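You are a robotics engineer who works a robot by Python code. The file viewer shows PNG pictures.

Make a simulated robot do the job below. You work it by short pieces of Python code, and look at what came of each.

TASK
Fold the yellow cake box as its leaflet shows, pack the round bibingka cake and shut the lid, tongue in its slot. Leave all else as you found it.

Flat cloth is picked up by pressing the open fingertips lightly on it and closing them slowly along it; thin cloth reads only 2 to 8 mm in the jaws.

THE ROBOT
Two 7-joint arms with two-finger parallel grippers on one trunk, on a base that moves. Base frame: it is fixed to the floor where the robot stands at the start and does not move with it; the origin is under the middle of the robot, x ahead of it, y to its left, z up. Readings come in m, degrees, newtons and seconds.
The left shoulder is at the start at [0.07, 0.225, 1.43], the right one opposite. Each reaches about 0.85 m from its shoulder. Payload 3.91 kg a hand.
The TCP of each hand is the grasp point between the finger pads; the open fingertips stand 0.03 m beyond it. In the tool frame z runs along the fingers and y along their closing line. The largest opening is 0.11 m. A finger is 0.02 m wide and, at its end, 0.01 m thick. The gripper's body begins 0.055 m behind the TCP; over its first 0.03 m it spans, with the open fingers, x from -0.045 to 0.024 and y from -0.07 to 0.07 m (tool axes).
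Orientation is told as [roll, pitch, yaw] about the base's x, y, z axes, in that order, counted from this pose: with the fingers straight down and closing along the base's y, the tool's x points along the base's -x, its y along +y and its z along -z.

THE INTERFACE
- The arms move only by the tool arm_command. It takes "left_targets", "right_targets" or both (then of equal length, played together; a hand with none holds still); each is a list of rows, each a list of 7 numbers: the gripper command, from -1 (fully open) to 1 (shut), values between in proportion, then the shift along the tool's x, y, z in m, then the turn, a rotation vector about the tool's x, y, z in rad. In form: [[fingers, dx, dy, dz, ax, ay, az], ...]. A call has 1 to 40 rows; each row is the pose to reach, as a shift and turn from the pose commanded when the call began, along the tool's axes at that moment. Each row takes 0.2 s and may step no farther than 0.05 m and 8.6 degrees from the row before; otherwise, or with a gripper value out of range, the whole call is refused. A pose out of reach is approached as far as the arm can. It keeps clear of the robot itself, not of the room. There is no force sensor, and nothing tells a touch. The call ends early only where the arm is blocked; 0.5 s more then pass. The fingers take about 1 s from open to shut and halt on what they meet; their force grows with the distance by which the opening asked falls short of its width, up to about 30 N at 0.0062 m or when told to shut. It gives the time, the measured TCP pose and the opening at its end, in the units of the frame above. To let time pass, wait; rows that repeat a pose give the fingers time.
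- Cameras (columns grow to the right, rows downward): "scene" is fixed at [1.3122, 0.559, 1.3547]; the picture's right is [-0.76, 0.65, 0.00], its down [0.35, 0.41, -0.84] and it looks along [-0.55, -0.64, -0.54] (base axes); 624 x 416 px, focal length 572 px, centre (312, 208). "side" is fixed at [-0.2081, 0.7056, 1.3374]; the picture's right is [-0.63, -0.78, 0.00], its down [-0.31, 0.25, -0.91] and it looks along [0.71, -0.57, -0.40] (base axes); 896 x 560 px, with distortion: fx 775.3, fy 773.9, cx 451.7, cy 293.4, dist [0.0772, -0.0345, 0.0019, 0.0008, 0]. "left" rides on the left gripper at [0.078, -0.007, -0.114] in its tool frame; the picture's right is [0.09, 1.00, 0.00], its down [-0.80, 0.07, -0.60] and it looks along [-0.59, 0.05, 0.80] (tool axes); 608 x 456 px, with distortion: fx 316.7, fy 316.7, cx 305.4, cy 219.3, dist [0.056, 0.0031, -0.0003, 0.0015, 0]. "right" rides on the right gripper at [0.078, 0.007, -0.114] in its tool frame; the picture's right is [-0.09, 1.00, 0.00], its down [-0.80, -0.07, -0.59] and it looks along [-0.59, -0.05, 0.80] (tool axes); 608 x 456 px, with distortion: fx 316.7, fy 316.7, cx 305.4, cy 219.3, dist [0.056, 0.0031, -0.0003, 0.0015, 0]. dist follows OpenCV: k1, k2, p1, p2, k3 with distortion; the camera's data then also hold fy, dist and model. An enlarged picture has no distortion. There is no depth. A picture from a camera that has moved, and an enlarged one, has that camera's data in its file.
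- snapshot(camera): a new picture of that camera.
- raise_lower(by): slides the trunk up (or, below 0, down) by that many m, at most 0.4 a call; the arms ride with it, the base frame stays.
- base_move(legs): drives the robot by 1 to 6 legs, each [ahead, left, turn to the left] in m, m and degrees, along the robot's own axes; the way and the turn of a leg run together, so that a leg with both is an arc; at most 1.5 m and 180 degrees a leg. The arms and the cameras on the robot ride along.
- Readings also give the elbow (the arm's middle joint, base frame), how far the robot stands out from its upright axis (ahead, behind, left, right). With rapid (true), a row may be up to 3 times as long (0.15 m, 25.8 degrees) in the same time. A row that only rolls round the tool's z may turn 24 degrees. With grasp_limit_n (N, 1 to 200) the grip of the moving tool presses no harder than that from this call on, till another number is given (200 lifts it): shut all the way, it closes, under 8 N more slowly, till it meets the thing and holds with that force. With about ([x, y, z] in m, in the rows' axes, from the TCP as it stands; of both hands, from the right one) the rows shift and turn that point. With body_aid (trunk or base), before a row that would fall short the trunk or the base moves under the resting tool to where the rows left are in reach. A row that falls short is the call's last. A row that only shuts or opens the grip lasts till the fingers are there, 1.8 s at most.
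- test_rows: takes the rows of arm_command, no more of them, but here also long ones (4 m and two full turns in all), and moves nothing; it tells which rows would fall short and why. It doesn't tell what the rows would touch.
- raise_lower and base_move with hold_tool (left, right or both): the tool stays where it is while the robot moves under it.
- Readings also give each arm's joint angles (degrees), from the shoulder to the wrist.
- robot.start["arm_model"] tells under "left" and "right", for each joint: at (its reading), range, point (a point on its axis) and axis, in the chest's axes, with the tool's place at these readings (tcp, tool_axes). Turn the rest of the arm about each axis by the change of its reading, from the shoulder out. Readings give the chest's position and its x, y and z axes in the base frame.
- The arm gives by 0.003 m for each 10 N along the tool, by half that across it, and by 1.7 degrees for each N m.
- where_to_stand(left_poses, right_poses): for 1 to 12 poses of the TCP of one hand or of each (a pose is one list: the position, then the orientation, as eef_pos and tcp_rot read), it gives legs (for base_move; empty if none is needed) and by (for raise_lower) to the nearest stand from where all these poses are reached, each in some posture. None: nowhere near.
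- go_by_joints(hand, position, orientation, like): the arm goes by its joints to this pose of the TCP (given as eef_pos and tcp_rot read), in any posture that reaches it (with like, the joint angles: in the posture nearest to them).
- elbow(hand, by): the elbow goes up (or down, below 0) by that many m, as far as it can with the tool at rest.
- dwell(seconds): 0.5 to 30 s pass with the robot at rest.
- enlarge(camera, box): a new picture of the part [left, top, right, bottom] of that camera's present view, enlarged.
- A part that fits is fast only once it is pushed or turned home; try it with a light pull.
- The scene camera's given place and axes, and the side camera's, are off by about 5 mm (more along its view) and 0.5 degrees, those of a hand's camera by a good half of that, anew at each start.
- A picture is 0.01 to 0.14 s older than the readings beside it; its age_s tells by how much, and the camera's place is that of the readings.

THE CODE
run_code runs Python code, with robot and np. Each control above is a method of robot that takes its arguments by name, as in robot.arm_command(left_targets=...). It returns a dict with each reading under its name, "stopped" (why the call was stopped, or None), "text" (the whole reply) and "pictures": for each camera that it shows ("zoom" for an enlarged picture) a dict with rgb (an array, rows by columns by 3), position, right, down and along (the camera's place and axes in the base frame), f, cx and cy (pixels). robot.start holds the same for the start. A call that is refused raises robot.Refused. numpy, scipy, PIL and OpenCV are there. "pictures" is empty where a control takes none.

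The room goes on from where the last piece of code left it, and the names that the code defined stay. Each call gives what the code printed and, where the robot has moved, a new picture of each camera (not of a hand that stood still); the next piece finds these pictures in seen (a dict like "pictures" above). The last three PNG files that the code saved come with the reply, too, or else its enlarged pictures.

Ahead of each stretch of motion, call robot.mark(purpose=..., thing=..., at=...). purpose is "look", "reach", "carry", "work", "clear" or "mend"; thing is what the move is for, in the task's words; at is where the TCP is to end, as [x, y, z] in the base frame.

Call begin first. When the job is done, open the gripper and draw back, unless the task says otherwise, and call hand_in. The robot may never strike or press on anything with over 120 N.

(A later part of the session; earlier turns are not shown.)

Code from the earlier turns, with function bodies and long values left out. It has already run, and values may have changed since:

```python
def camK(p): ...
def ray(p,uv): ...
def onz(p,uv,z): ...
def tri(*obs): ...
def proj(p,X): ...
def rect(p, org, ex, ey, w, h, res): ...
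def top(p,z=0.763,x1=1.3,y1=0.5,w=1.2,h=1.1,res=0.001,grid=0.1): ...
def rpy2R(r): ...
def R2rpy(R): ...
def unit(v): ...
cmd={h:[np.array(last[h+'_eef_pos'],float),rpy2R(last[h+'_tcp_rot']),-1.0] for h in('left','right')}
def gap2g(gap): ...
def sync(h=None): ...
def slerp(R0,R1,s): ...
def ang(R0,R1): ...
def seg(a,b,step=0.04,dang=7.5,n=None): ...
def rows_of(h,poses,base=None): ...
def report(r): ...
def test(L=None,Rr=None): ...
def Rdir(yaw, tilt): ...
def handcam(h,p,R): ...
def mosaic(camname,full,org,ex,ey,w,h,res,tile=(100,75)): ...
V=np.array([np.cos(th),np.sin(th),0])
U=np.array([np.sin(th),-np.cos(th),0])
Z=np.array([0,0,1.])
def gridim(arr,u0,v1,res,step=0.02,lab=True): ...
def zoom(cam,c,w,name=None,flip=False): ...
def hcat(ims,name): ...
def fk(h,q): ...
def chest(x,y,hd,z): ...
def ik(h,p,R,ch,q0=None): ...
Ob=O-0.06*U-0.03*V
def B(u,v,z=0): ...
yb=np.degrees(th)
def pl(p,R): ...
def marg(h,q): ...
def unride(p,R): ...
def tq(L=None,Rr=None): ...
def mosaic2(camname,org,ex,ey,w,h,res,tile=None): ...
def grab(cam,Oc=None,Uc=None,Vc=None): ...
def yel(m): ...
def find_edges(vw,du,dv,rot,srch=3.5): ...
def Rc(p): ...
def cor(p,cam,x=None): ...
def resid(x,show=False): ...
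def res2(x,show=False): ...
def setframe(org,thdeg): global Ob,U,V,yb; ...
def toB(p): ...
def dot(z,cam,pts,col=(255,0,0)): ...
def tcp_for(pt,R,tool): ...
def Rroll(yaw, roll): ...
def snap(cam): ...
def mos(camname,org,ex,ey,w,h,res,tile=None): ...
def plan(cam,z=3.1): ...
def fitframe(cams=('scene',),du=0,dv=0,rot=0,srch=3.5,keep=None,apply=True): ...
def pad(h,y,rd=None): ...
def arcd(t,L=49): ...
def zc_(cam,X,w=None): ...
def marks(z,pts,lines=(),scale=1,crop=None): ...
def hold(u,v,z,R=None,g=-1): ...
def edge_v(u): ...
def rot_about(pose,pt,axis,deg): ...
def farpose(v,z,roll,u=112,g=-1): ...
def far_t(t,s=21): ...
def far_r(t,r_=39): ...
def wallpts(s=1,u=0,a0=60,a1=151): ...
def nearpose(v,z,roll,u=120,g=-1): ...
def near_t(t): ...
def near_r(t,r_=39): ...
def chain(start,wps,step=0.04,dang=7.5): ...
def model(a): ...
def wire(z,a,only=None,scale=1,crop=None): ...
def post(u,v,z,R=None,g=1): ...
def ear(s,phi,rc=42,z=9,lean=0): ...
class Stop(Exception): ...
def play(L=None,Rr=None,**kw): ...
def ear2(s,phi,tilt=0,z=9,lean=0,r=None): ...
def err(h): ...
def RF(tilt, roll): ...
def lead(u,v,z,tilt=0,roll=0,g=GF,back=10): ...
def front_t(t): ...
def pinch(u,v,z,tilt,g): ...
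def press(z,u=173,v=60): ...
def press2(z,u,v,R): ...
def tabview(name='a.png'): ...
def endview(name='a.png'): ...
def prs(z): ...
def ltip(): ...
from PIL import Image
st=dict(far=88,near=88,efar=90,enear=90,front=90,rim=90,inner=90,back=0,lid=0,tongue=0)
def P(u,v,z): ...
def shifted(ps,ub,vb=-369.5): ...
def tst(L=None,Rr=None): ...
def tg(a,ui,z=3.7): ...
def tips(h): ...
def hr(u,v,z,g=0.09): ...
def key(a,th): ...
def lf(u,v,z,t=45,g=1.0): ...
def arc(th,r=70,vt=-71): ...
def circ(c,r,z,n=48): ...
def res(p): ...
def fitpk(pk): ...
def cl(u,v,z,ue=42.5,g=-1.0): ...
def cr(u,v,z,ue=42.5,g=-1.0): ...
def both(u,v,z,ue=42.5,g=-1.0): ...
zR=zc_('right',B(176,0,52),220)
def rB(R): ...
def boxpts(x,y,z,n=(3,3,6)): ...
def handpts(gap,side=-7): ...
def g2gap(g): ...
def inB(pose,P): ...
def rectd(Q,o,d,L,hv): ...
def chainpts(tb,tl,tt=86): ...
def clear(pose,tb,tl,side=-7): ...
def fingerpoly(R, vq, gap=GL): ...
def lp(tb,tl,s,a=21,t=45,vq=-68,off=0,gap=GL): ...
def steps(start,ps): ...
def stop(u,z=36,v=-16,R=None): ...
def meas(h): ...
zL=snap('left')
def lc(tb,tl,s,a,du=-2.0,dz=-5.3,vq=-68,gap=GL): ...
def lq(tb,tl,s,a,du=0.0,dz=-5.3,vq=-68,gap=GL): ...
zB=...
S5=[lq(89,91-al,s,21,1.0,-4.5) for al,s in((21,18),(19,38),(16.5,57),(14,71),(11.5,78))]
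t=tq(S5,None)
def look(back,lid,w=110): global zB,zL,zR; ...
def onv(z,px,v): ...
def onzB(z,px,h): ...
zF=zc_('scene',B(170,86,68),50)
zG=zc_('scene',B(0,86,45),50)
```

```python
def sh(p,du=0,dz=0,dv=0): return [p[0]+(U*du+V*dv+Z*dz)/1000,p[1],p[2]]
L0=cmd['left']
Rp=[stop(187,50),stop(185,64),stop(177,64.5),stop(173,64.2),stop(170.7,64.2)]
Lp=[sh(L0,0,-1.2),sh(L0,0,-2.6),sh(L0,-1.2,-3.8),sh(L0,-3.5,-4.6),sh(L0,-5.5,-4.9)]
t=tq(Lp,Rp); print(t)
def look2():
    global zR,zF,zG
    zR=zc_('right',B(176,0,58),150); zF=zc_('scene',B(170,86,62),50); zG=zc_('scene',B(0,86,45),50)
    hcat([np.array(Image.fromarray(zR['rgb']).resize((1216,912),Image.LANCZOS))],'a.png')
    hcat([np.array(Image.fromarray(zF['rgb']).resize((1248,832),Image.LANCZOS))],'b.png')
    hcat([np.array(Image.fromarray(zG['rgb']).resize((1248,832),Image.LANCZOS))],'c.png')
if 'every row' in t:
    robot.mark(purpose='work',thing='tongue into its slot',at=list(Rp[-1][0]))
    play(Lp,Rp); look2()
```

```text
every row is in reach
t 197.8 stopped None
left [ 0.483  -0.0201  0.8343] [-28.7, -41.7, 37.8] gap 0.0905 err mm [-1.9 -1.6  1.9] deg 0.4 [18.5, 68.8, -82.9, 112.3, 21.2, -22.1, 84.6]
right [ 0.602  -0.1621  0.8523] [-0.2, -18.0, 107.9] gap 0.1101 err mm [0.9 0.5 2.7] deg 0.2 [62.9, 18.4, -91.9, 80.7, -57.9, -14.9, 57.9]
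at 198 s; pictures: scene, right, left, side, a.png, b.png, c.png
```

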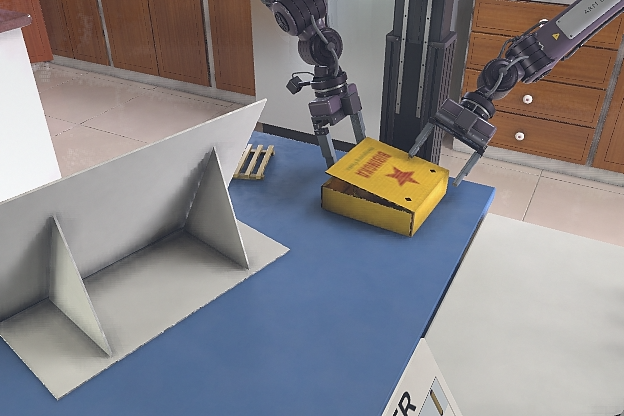

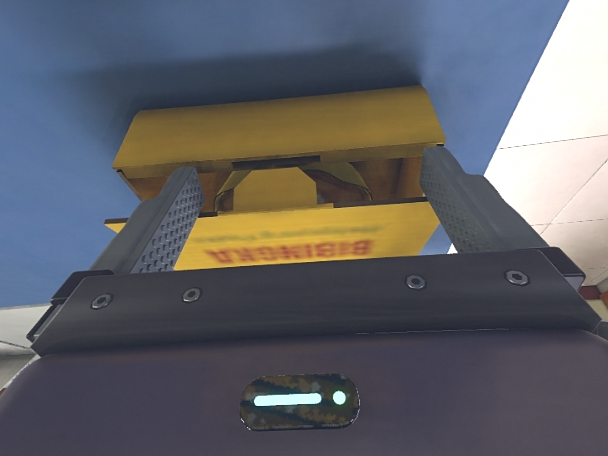

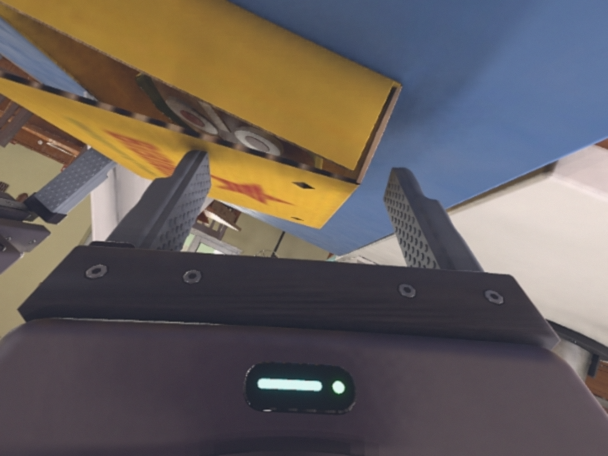

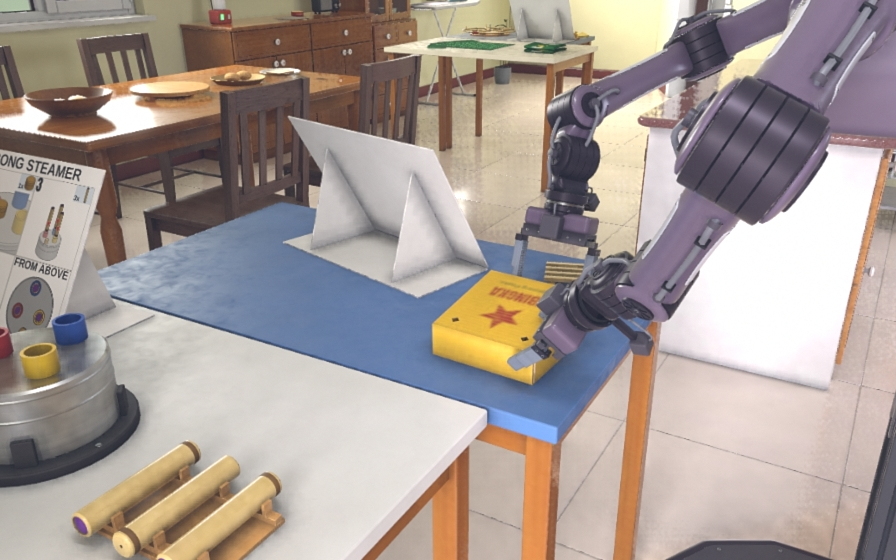

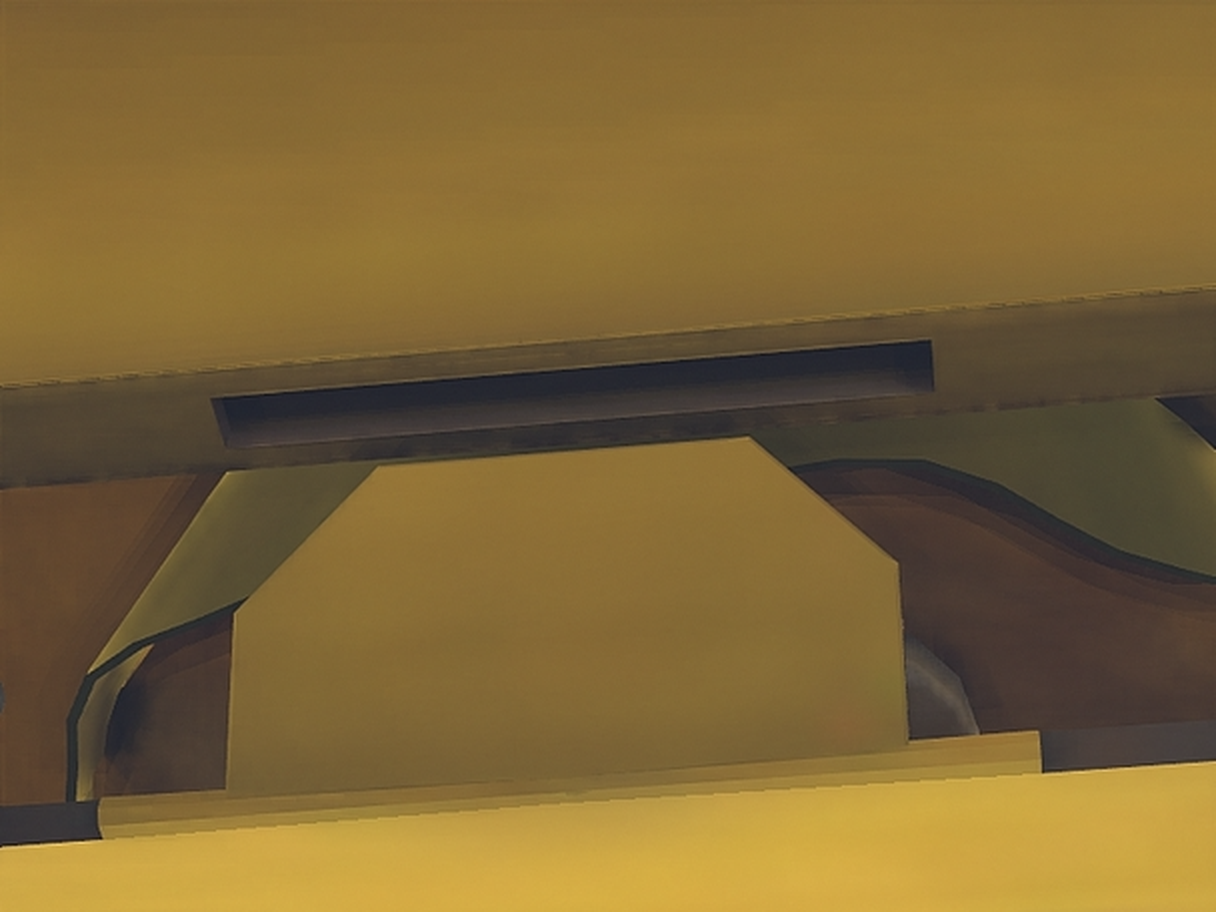

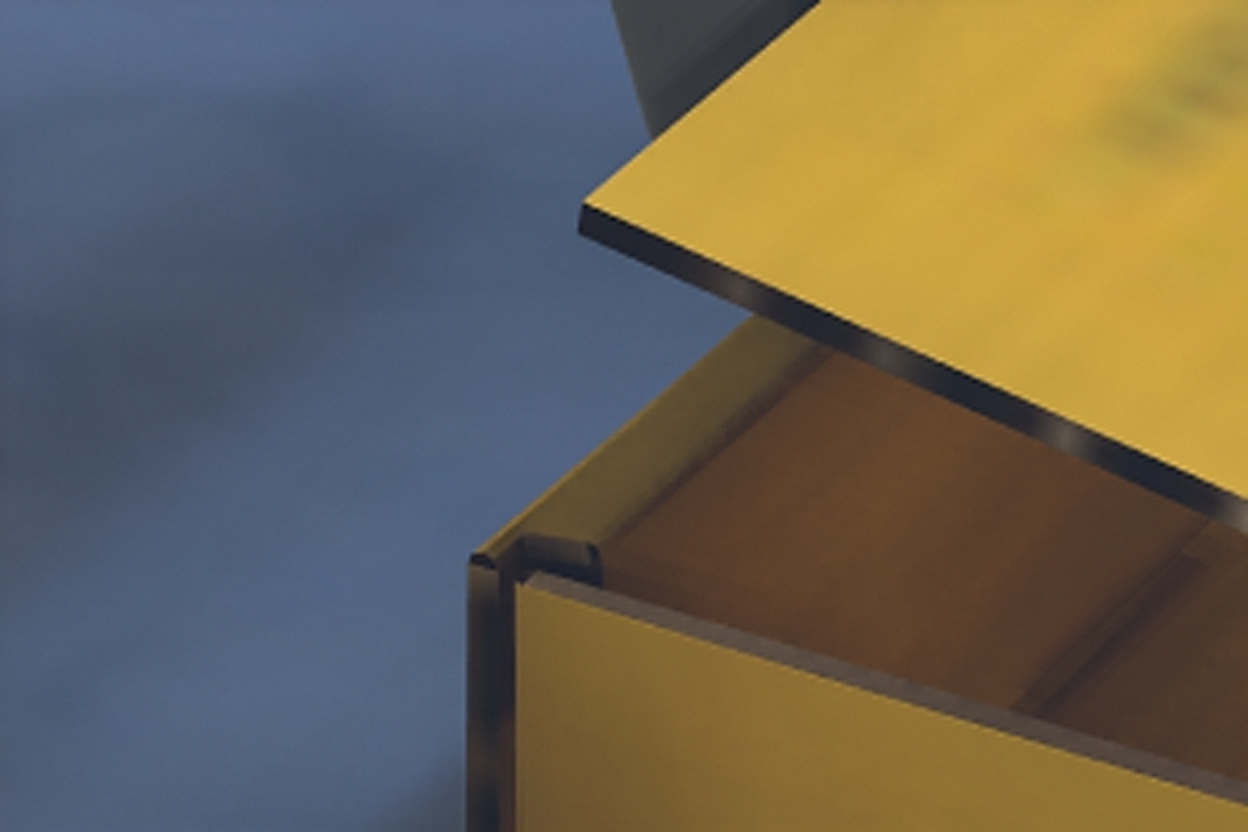

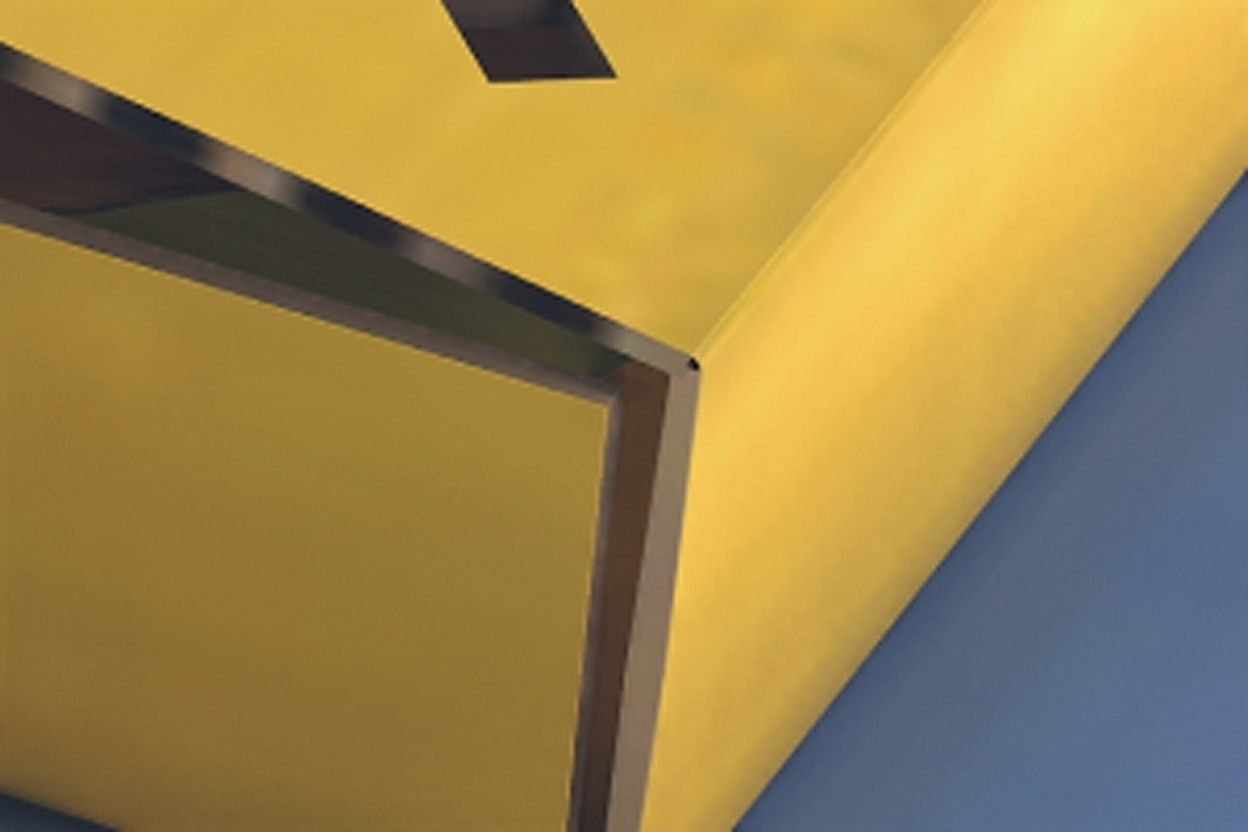

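```python
for nm,z,px,v in[('lid top corner',zF,(584,204),86.3),('lid bottom corner',zF,(578,234),86.3),('front wall outer top',zF,(470,563),86.3),('rim inner top',zF,(596,545),83),('lid hinge',zG,(686,369),86.3),('side rear top',zG,(607,405),89.5)]:
    print(nm,onv(z,(px[0]/2,px[1]/2),v).round(1))
for px in[(211,398),(932,340),(225,448),(934,390),(570,341),(570,451)]: print('slot',onzB(zR,(px[0]/2,px[1]/2),50.2).round(1))
for h in(52,54,56,58): print('tip',[onzB(zR,(px[0]/2,px[1]/2),h).round(1).tolist() for px in[(378,465),(750,436)]])
for h in(62,64,66,68): print('shoulder',[onzB(zR,(px[0]/2,px[1]/2),h).round(1).tolist() for px in[(234,612),(900,563)]])
for h in(74,76,78,80): print('lid edge',[onzB(zR,(px[0]/2,px[1]/2),h).round(1).tolist() for px in[(50,803),(1130,725),(50,843),(1130,767)]])
print(toB(zR['position']))
```

```text
lid top corner [174.   86.3  81.1]
lid bottom corner [174.4  86.3  78.4]
front wall outer top [183.4  86.3  47.6]
rim inner top [174.5  83.   50.2]
lid hinge [-3.7 86.3 52.2]
side rear top [ 0.5 89.5 49.6]
slot [176.9  26.9  50.2]
slot [177.  -21.7  50.2]
slot [172.2  27.2  50.2]
slot [172.4 -21.6  50.2]
slot [179.5   2.1  50.2]
slot [169.3   3.7  50.2]
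tip [[171.2, 16.7, 52.0], [171.3, -9.0, 52.0]]
tip [[173.3, 16.0, 54.0], [173.3, -9.2, 54.0]]
tip [[175.3, 15.4, 56.0], [175.3, -9.4, 56.0]]
tip [[177.3, 14.8, 58.0], [177.3, -9.5, 58.0]]
shoulder [[168.6, 26.3, 62.0], [168.5, -18.6, 62.0]]
shoulder [[170.8, 25.5, 64.0], [170.8, -18.6, 64.0]]
shoulder [[173.1, 24.7, 66.0], [173.0, -18.7, 66.0]]
shoulder [[175.3, 23.9, 68.0], [175.3, -18.7, 68.0]]
lid edge [[164.6, 38.5, 74.0], [164.8, -32.7, 74.0], [160.1, 40.0, 74.0], [160.2, -32.8, 74.0]]
lid edge [[167.2, 37.4, 76.0], [167.3, -32.5, 76.0], [162.8, 38.8, 76.0], [162.9, -32.6, 76.0]]
lid edge [[169.7, 36.2, 78.0], [169.9, -32.3, 78.0], [165.5, 37.6, 78.0], [165.6, -32.4, 78.0]]
lid edge [[172.3, 35.0, 80.0], [172.5, -32.1, 80.0], [168.2, 36.4, 80.0], [168.3, -32.1, 80.0]]
[297.3 -20.9 176.4]
at 198 s; pictures: none, as the robot has not moved
```

```python
L1=cmd['left']; R1=cmd['right']
Lp=[sh(L1,-0.3,-1.8),sh(L1,-0.3,-3.6),sh(L1,-0.2,-5.3)]
Rp=[sh(R1,0.1,-2.4),sh(R1,0.8,-4.7),sh(R1,1.5,-7)]
play(Lp,Rp); look2()
```

```text
t 198.7 stopped None
left [ 0.4827 -0.0187  0.8316] [-29.4, -41.7, 38.0] gap 0.0903 err mm [-2.1 -0.4  4.5] deg 0.8 [18.3, 68.2, -82.9, 111.3, 21.5, -21.2, 84.7]
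right [ 0.6001 -0.1646  0.8442] [-0.3, -18.0, 108.0] gap 0.11 err mm [-1.4 -0.6  1.6] deg 0.3 [62.2, 18.2, -92.3, 79.8, -56.9, -15.1, 57.0]
at 199 s; pictures: scene, right, left, side, a.png, b.png, c.png
```

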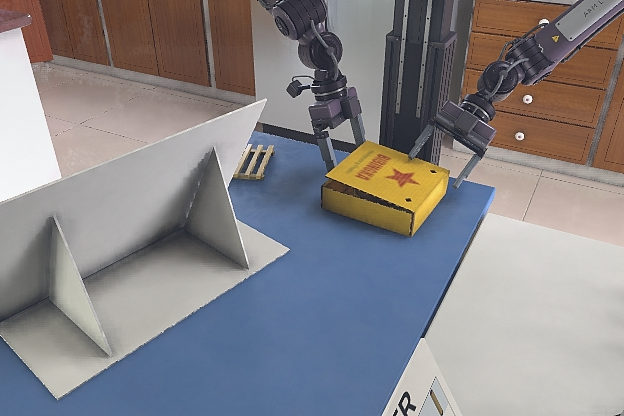

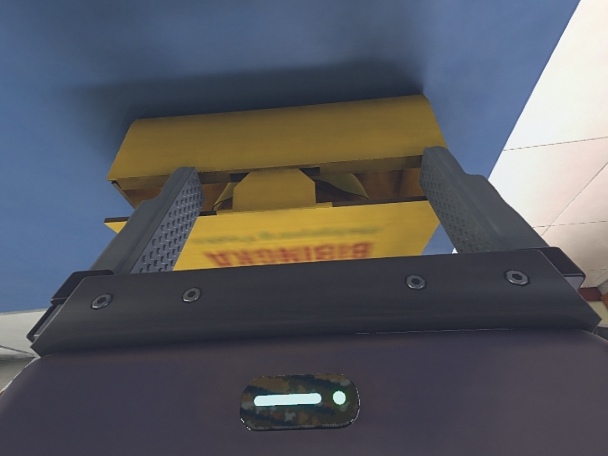

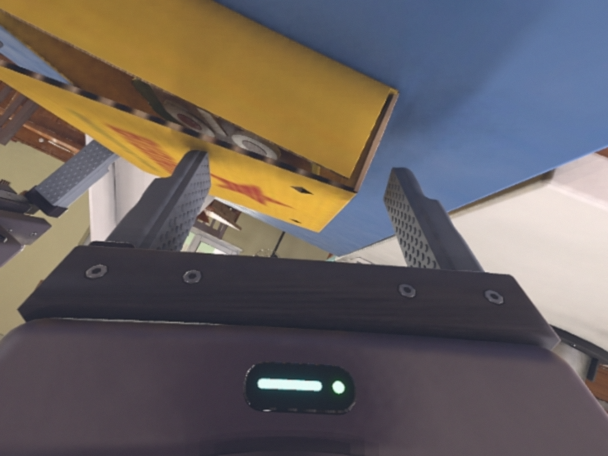

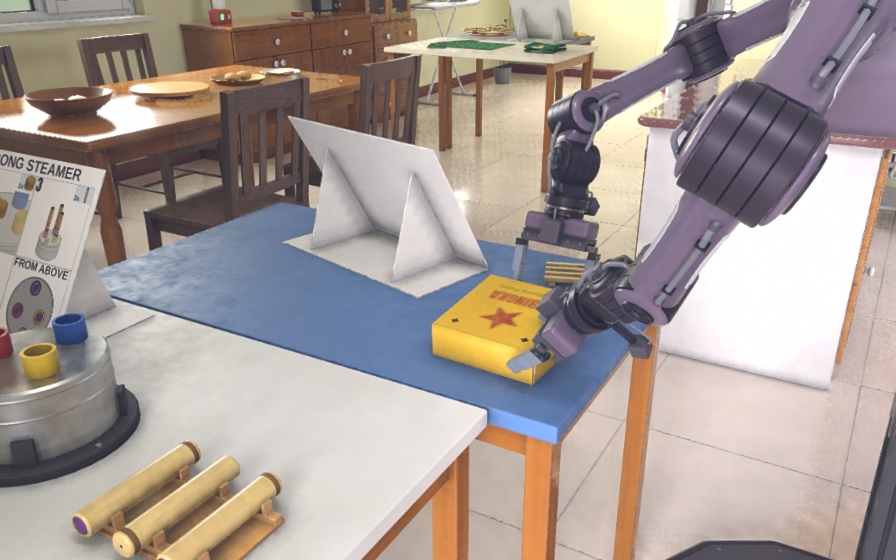

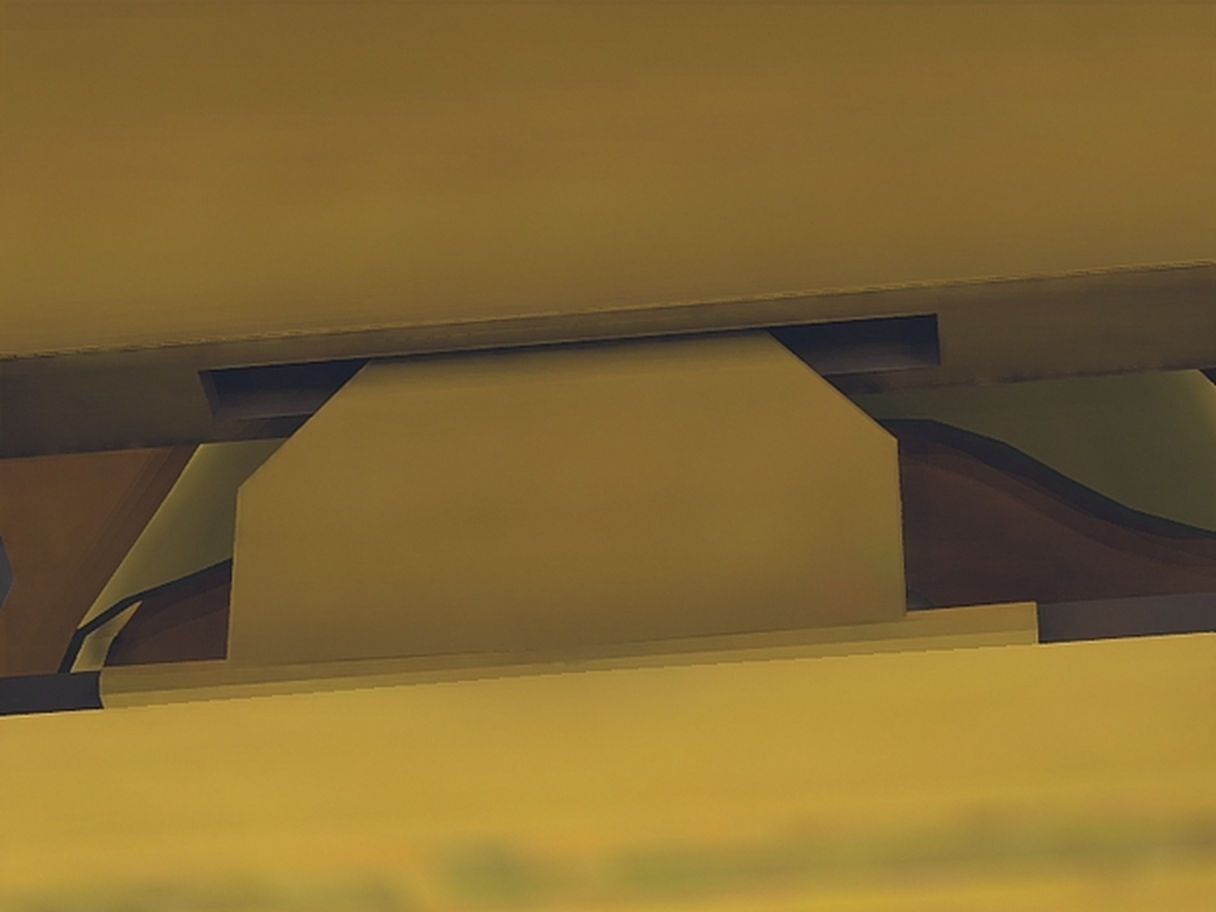

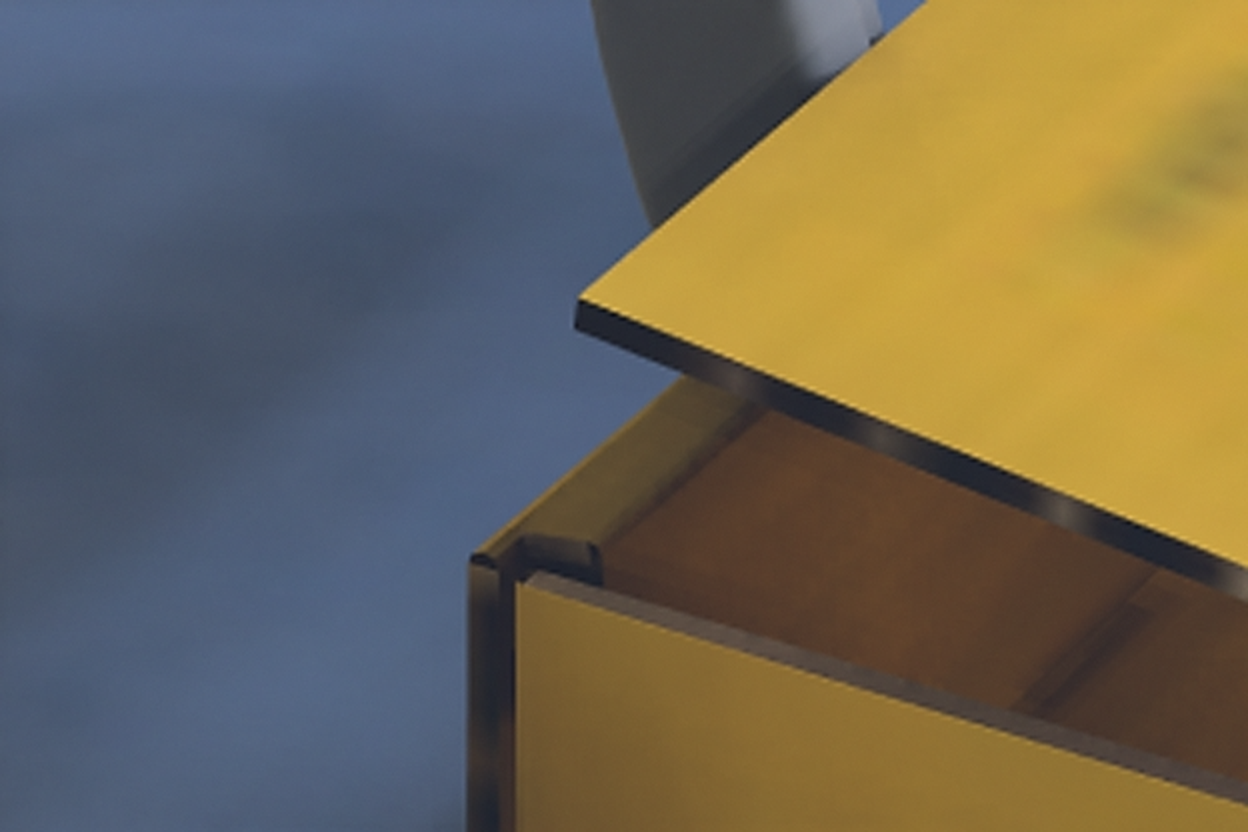

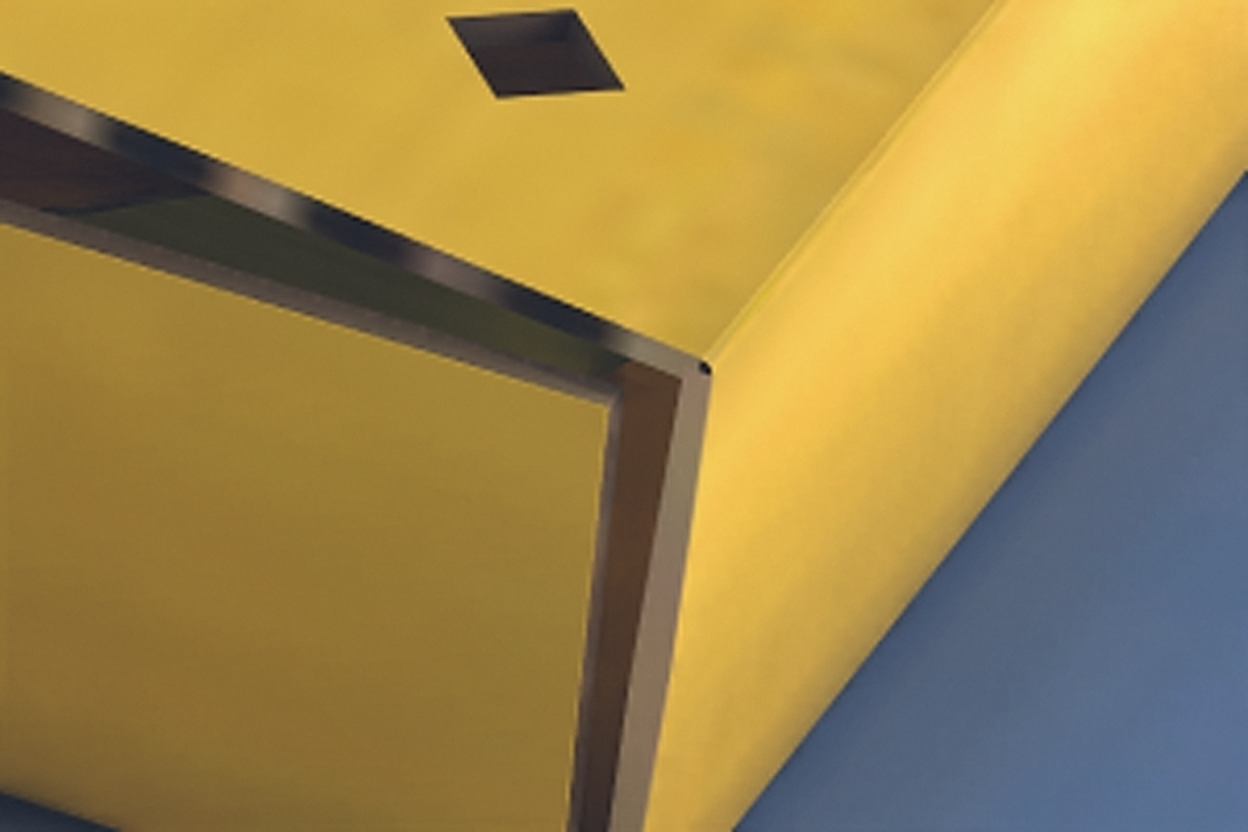

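```python
for nm,z,px,v in[('lid top corner',zF,(580,299),86.3),('lid bottom corner',zF,(575,330),86.3),('front wall outer top',zF,(470,563),86.3),('rim inner top',zF,(596,545),83),('lid hinge',zG,(697,373),86.3)]:
    print(nm,onv(z,(px[0]/2,px[1]/2),v).round(1))
for px in[(199,371),(937,314),(213,421),(940,365)]: print('slot',onzB(zR,(px[0]/2,px[1]/2),50.2).round(1))
for h in(47,48,49,50): print('tip',[onzB(zR,(px[0]/2,px[1]/2),h).round(1).tolist() for px in[(372,361),(768,332)]])
for h in(56,58,60): print('shoulder',[onzB(zR,(px[0]/2,px[1]/2),h).round(1).tolist() for px in[(238,489),(897,439)]])
z1=zc_('right',B(175,18,51),55); z2=zc_('right',B(175,-13,51),55)
hcat([z1['rgb'],z2['rgb']],'a.png')
```

```text
lid top corner [174.2  86.3  73. ]
lid bottom corner [174.6  86.3  70.2]
front wall outer top [183.4  86.3  47.6]
rim inner top [174.5  83.   50.2]
lid hinge [-4.5 86.3 52.2]
slot [178.3  26.9  50.2]
slot [178.5 -21.1  50.2]
slot [173.5  27.3  50.2]
slot [173.8 -21.1  50.2]
tip [[174.8, 16.6, 47.0], [174.7, -9.9, 47.0]]
tip [[175.8, 16.3, 48.0], [175.7, -10.0, 48.0]]
tip [[176.8, 15.9, 49.0], [176.8, -10.1, 49.0]]
tip [[177.8, 15.6, 50.0], [177.8, -10.2, 50.0]]
shoulder [[173.1, 25.1, 56.0], [173.4, -18.1, 56.0]]
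shoulder [[175.4, 24.3, 58.0], [175.6, -18.1, 58.0]]
shoulder [[177.6, 23.4, 60.0], [177.8, -18.2, 60.0]]
at 199 s; pictures: a.png
```

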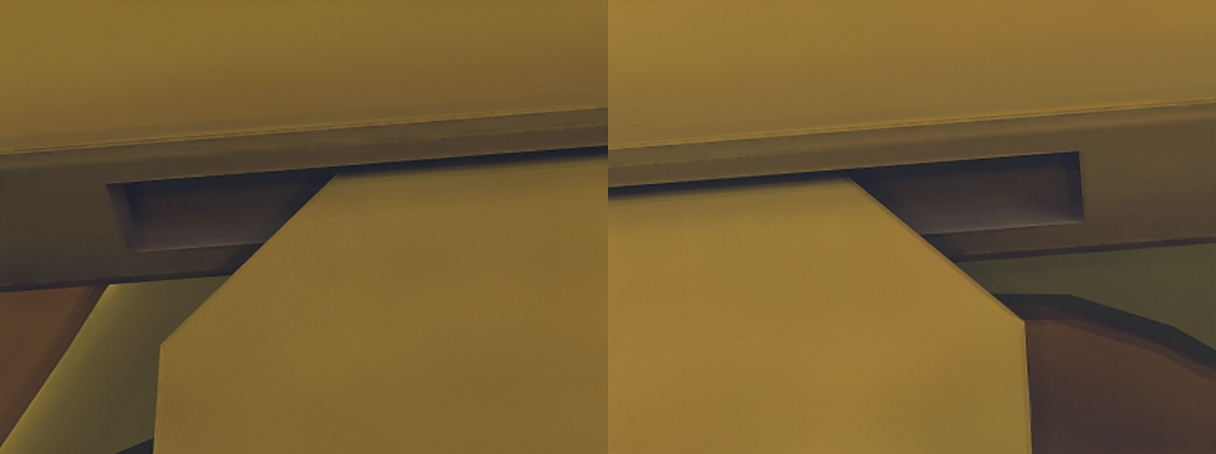

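```python
L2=cmd['left']; R2=cmd['right']
Lp=[sh(L2,0.4,-0.4),sh(L2,0.8,-1.0),sh(L2,1.2,-2.0)]
Rp=[sh(R2,0.4,0),sh(R2,0.8,0),sh(R2,1.2,0)]
play(Lp,Rp); look2()
```

```text
t 199.5 stopped None
left [ 0.484  -0.0217  0.8308] [-29.7, -41.7, 38.3] gap 0.0904 err mm [-1.2 -2.3  5.7] deg 1.0 [18.2, 67.8, -82.9, 110.9, 21.8, -21.0, 84.6]
right [ 0.6015 -0.1646  0.8455] [-0.2, -18.0, 108.0] gap 0.1101 err mm [-0.4  0.6  2.9] deg 0.2 [62.2, 18.3, -92.3, 79.8, -56.9, -15.0, 57.0]
at 199 s; pictures: scene, side, a.png, b.png, c.png
```

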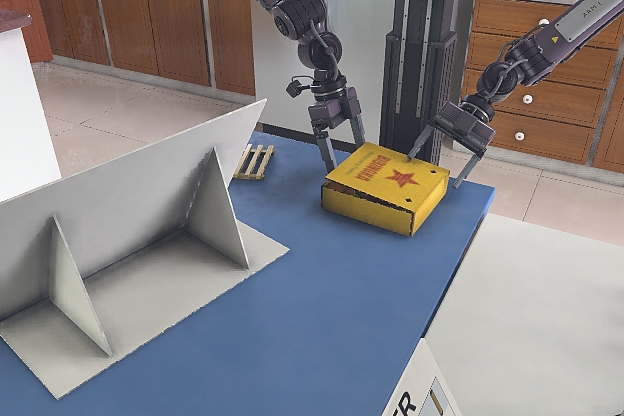

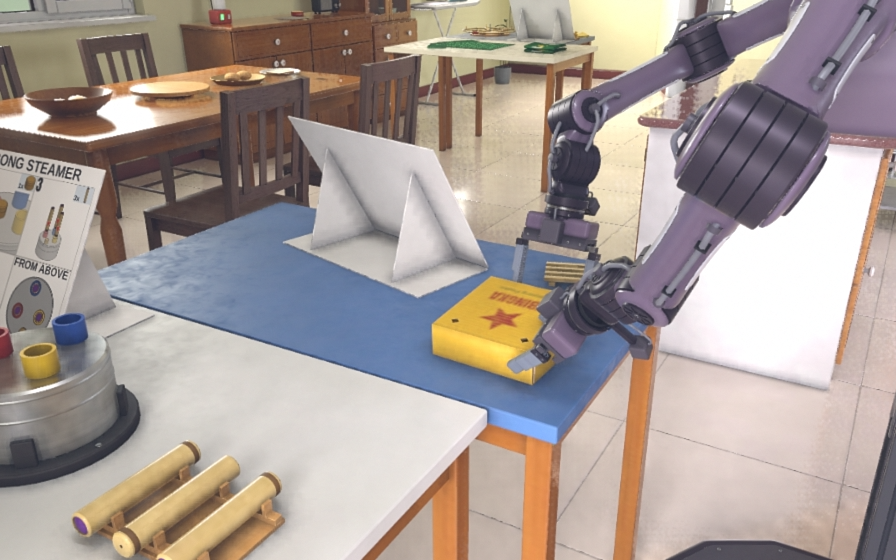

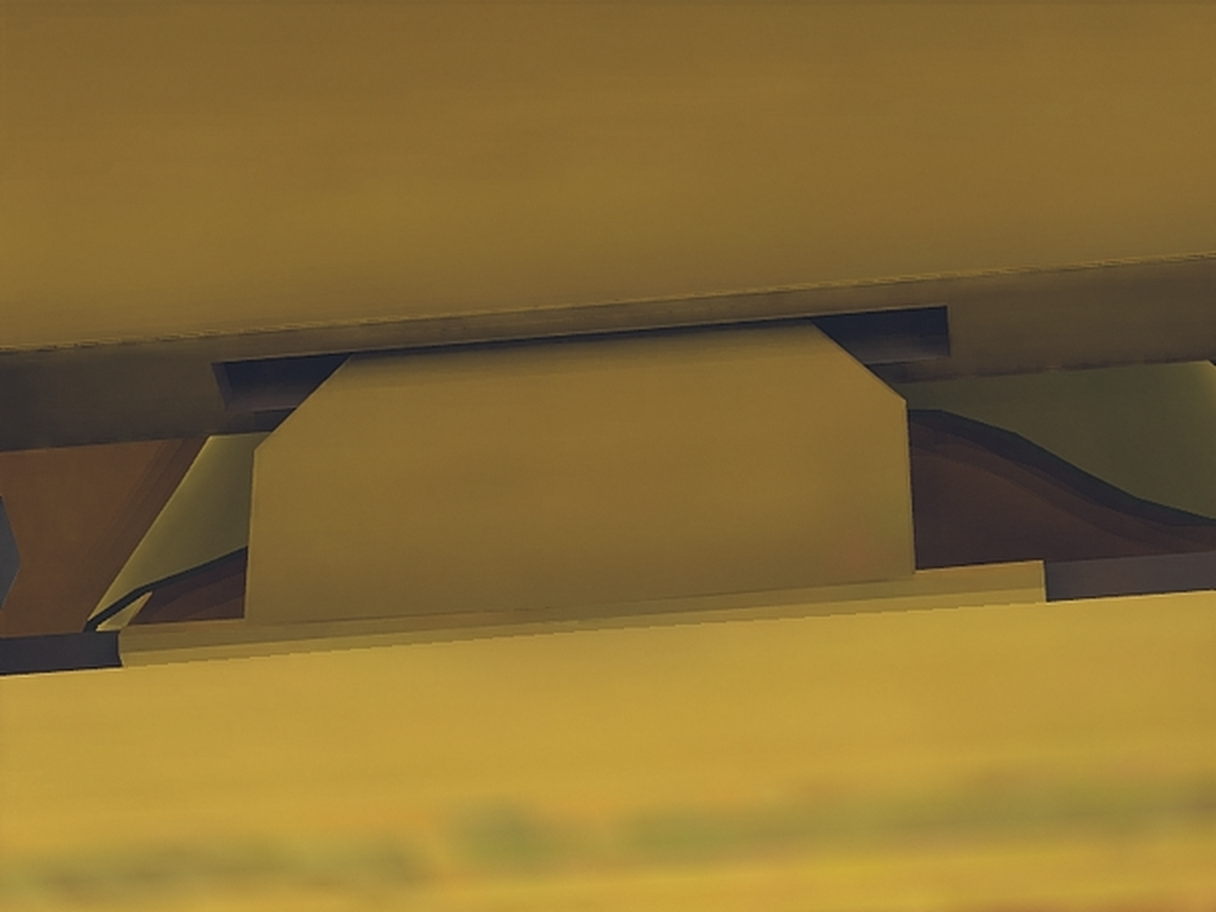

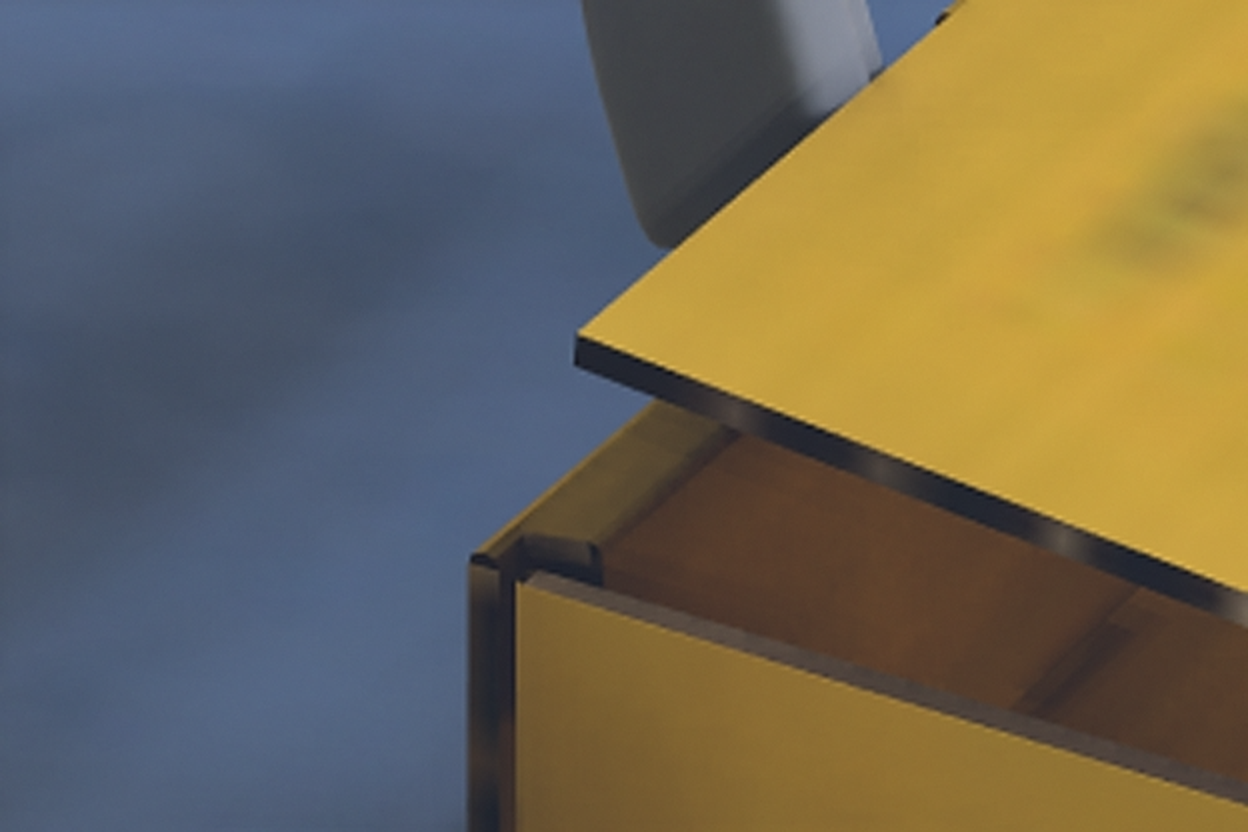

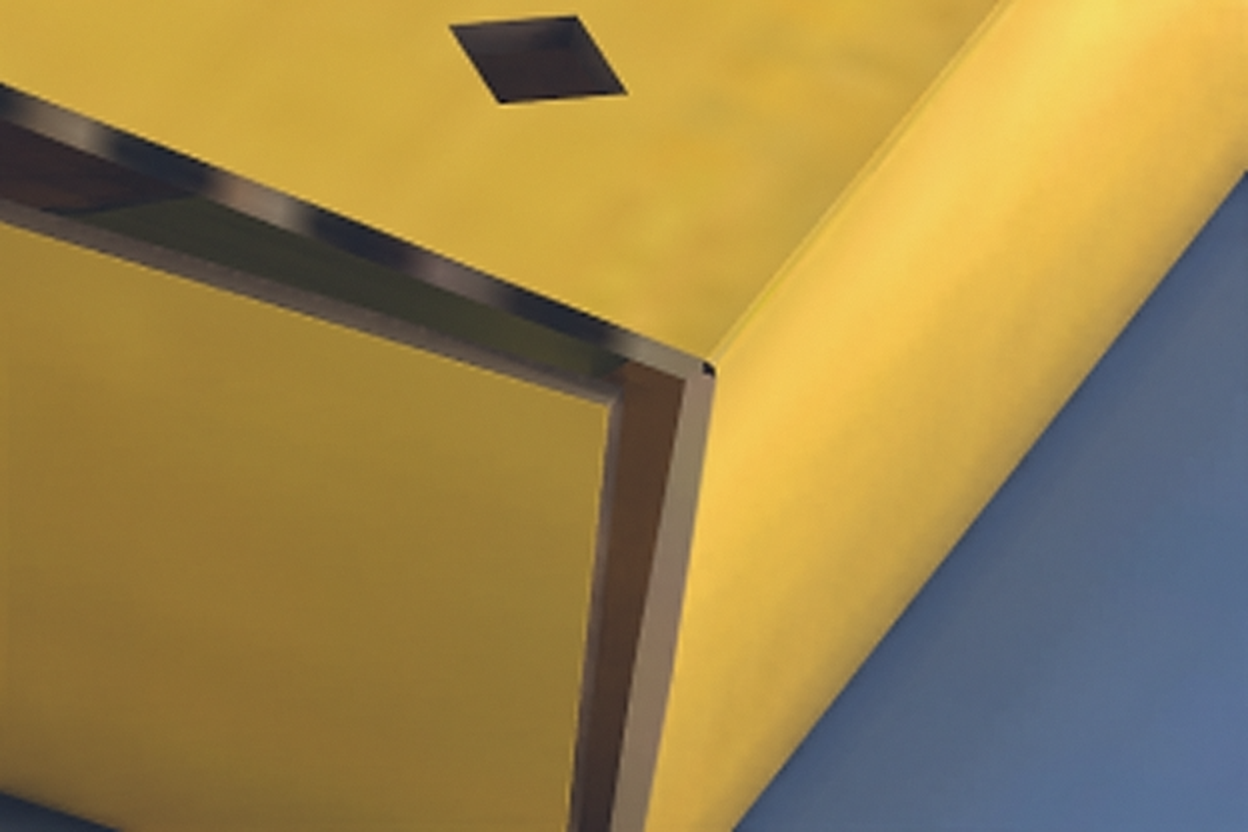

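```python
L3=cmd['left']; R3=cmd['right']
Lp=[sh(L3,0.8,-2.2),sh(L3,1.6,-4.6),sh(L3,2.4,-7.0),sh(L3,3.0,-9.0),sh(L3,3.0,-10.0)]
Rp=[sh(R3,3,1),sh(R3,7,3),sh(R3,10,6),sh(R3,12,9),sh(R3,13,11)]
robot.mark(purpose='work',thing='tongue into its slot',at=list(Lp[-1][0]))
play(Lp,Rp); look2()
```

```text
t 201.5 stopped None
left [ 0.4868 -0.0244  0.8229] [-31.1, -41.6, 39.3] gap 0.0911 err mm [ 0.7 -2.1  7.8] deg 2.0 [17.7, 66.3, -82.9, 109.1, 22.2, -19.8, 85.0]
right [ 0.6063 -0.1761  0.8558] [-0.2, -18.1, 107.9] gap 0.1101 err mm [0.4 1.4 2.2] deg 0.2 [62.8, 20.9, -91.4, 82.7, -58.2, -14.7, 57.5]
at 202 s; pictures: scene, right, left, side, a.png, b.png, c.png
```

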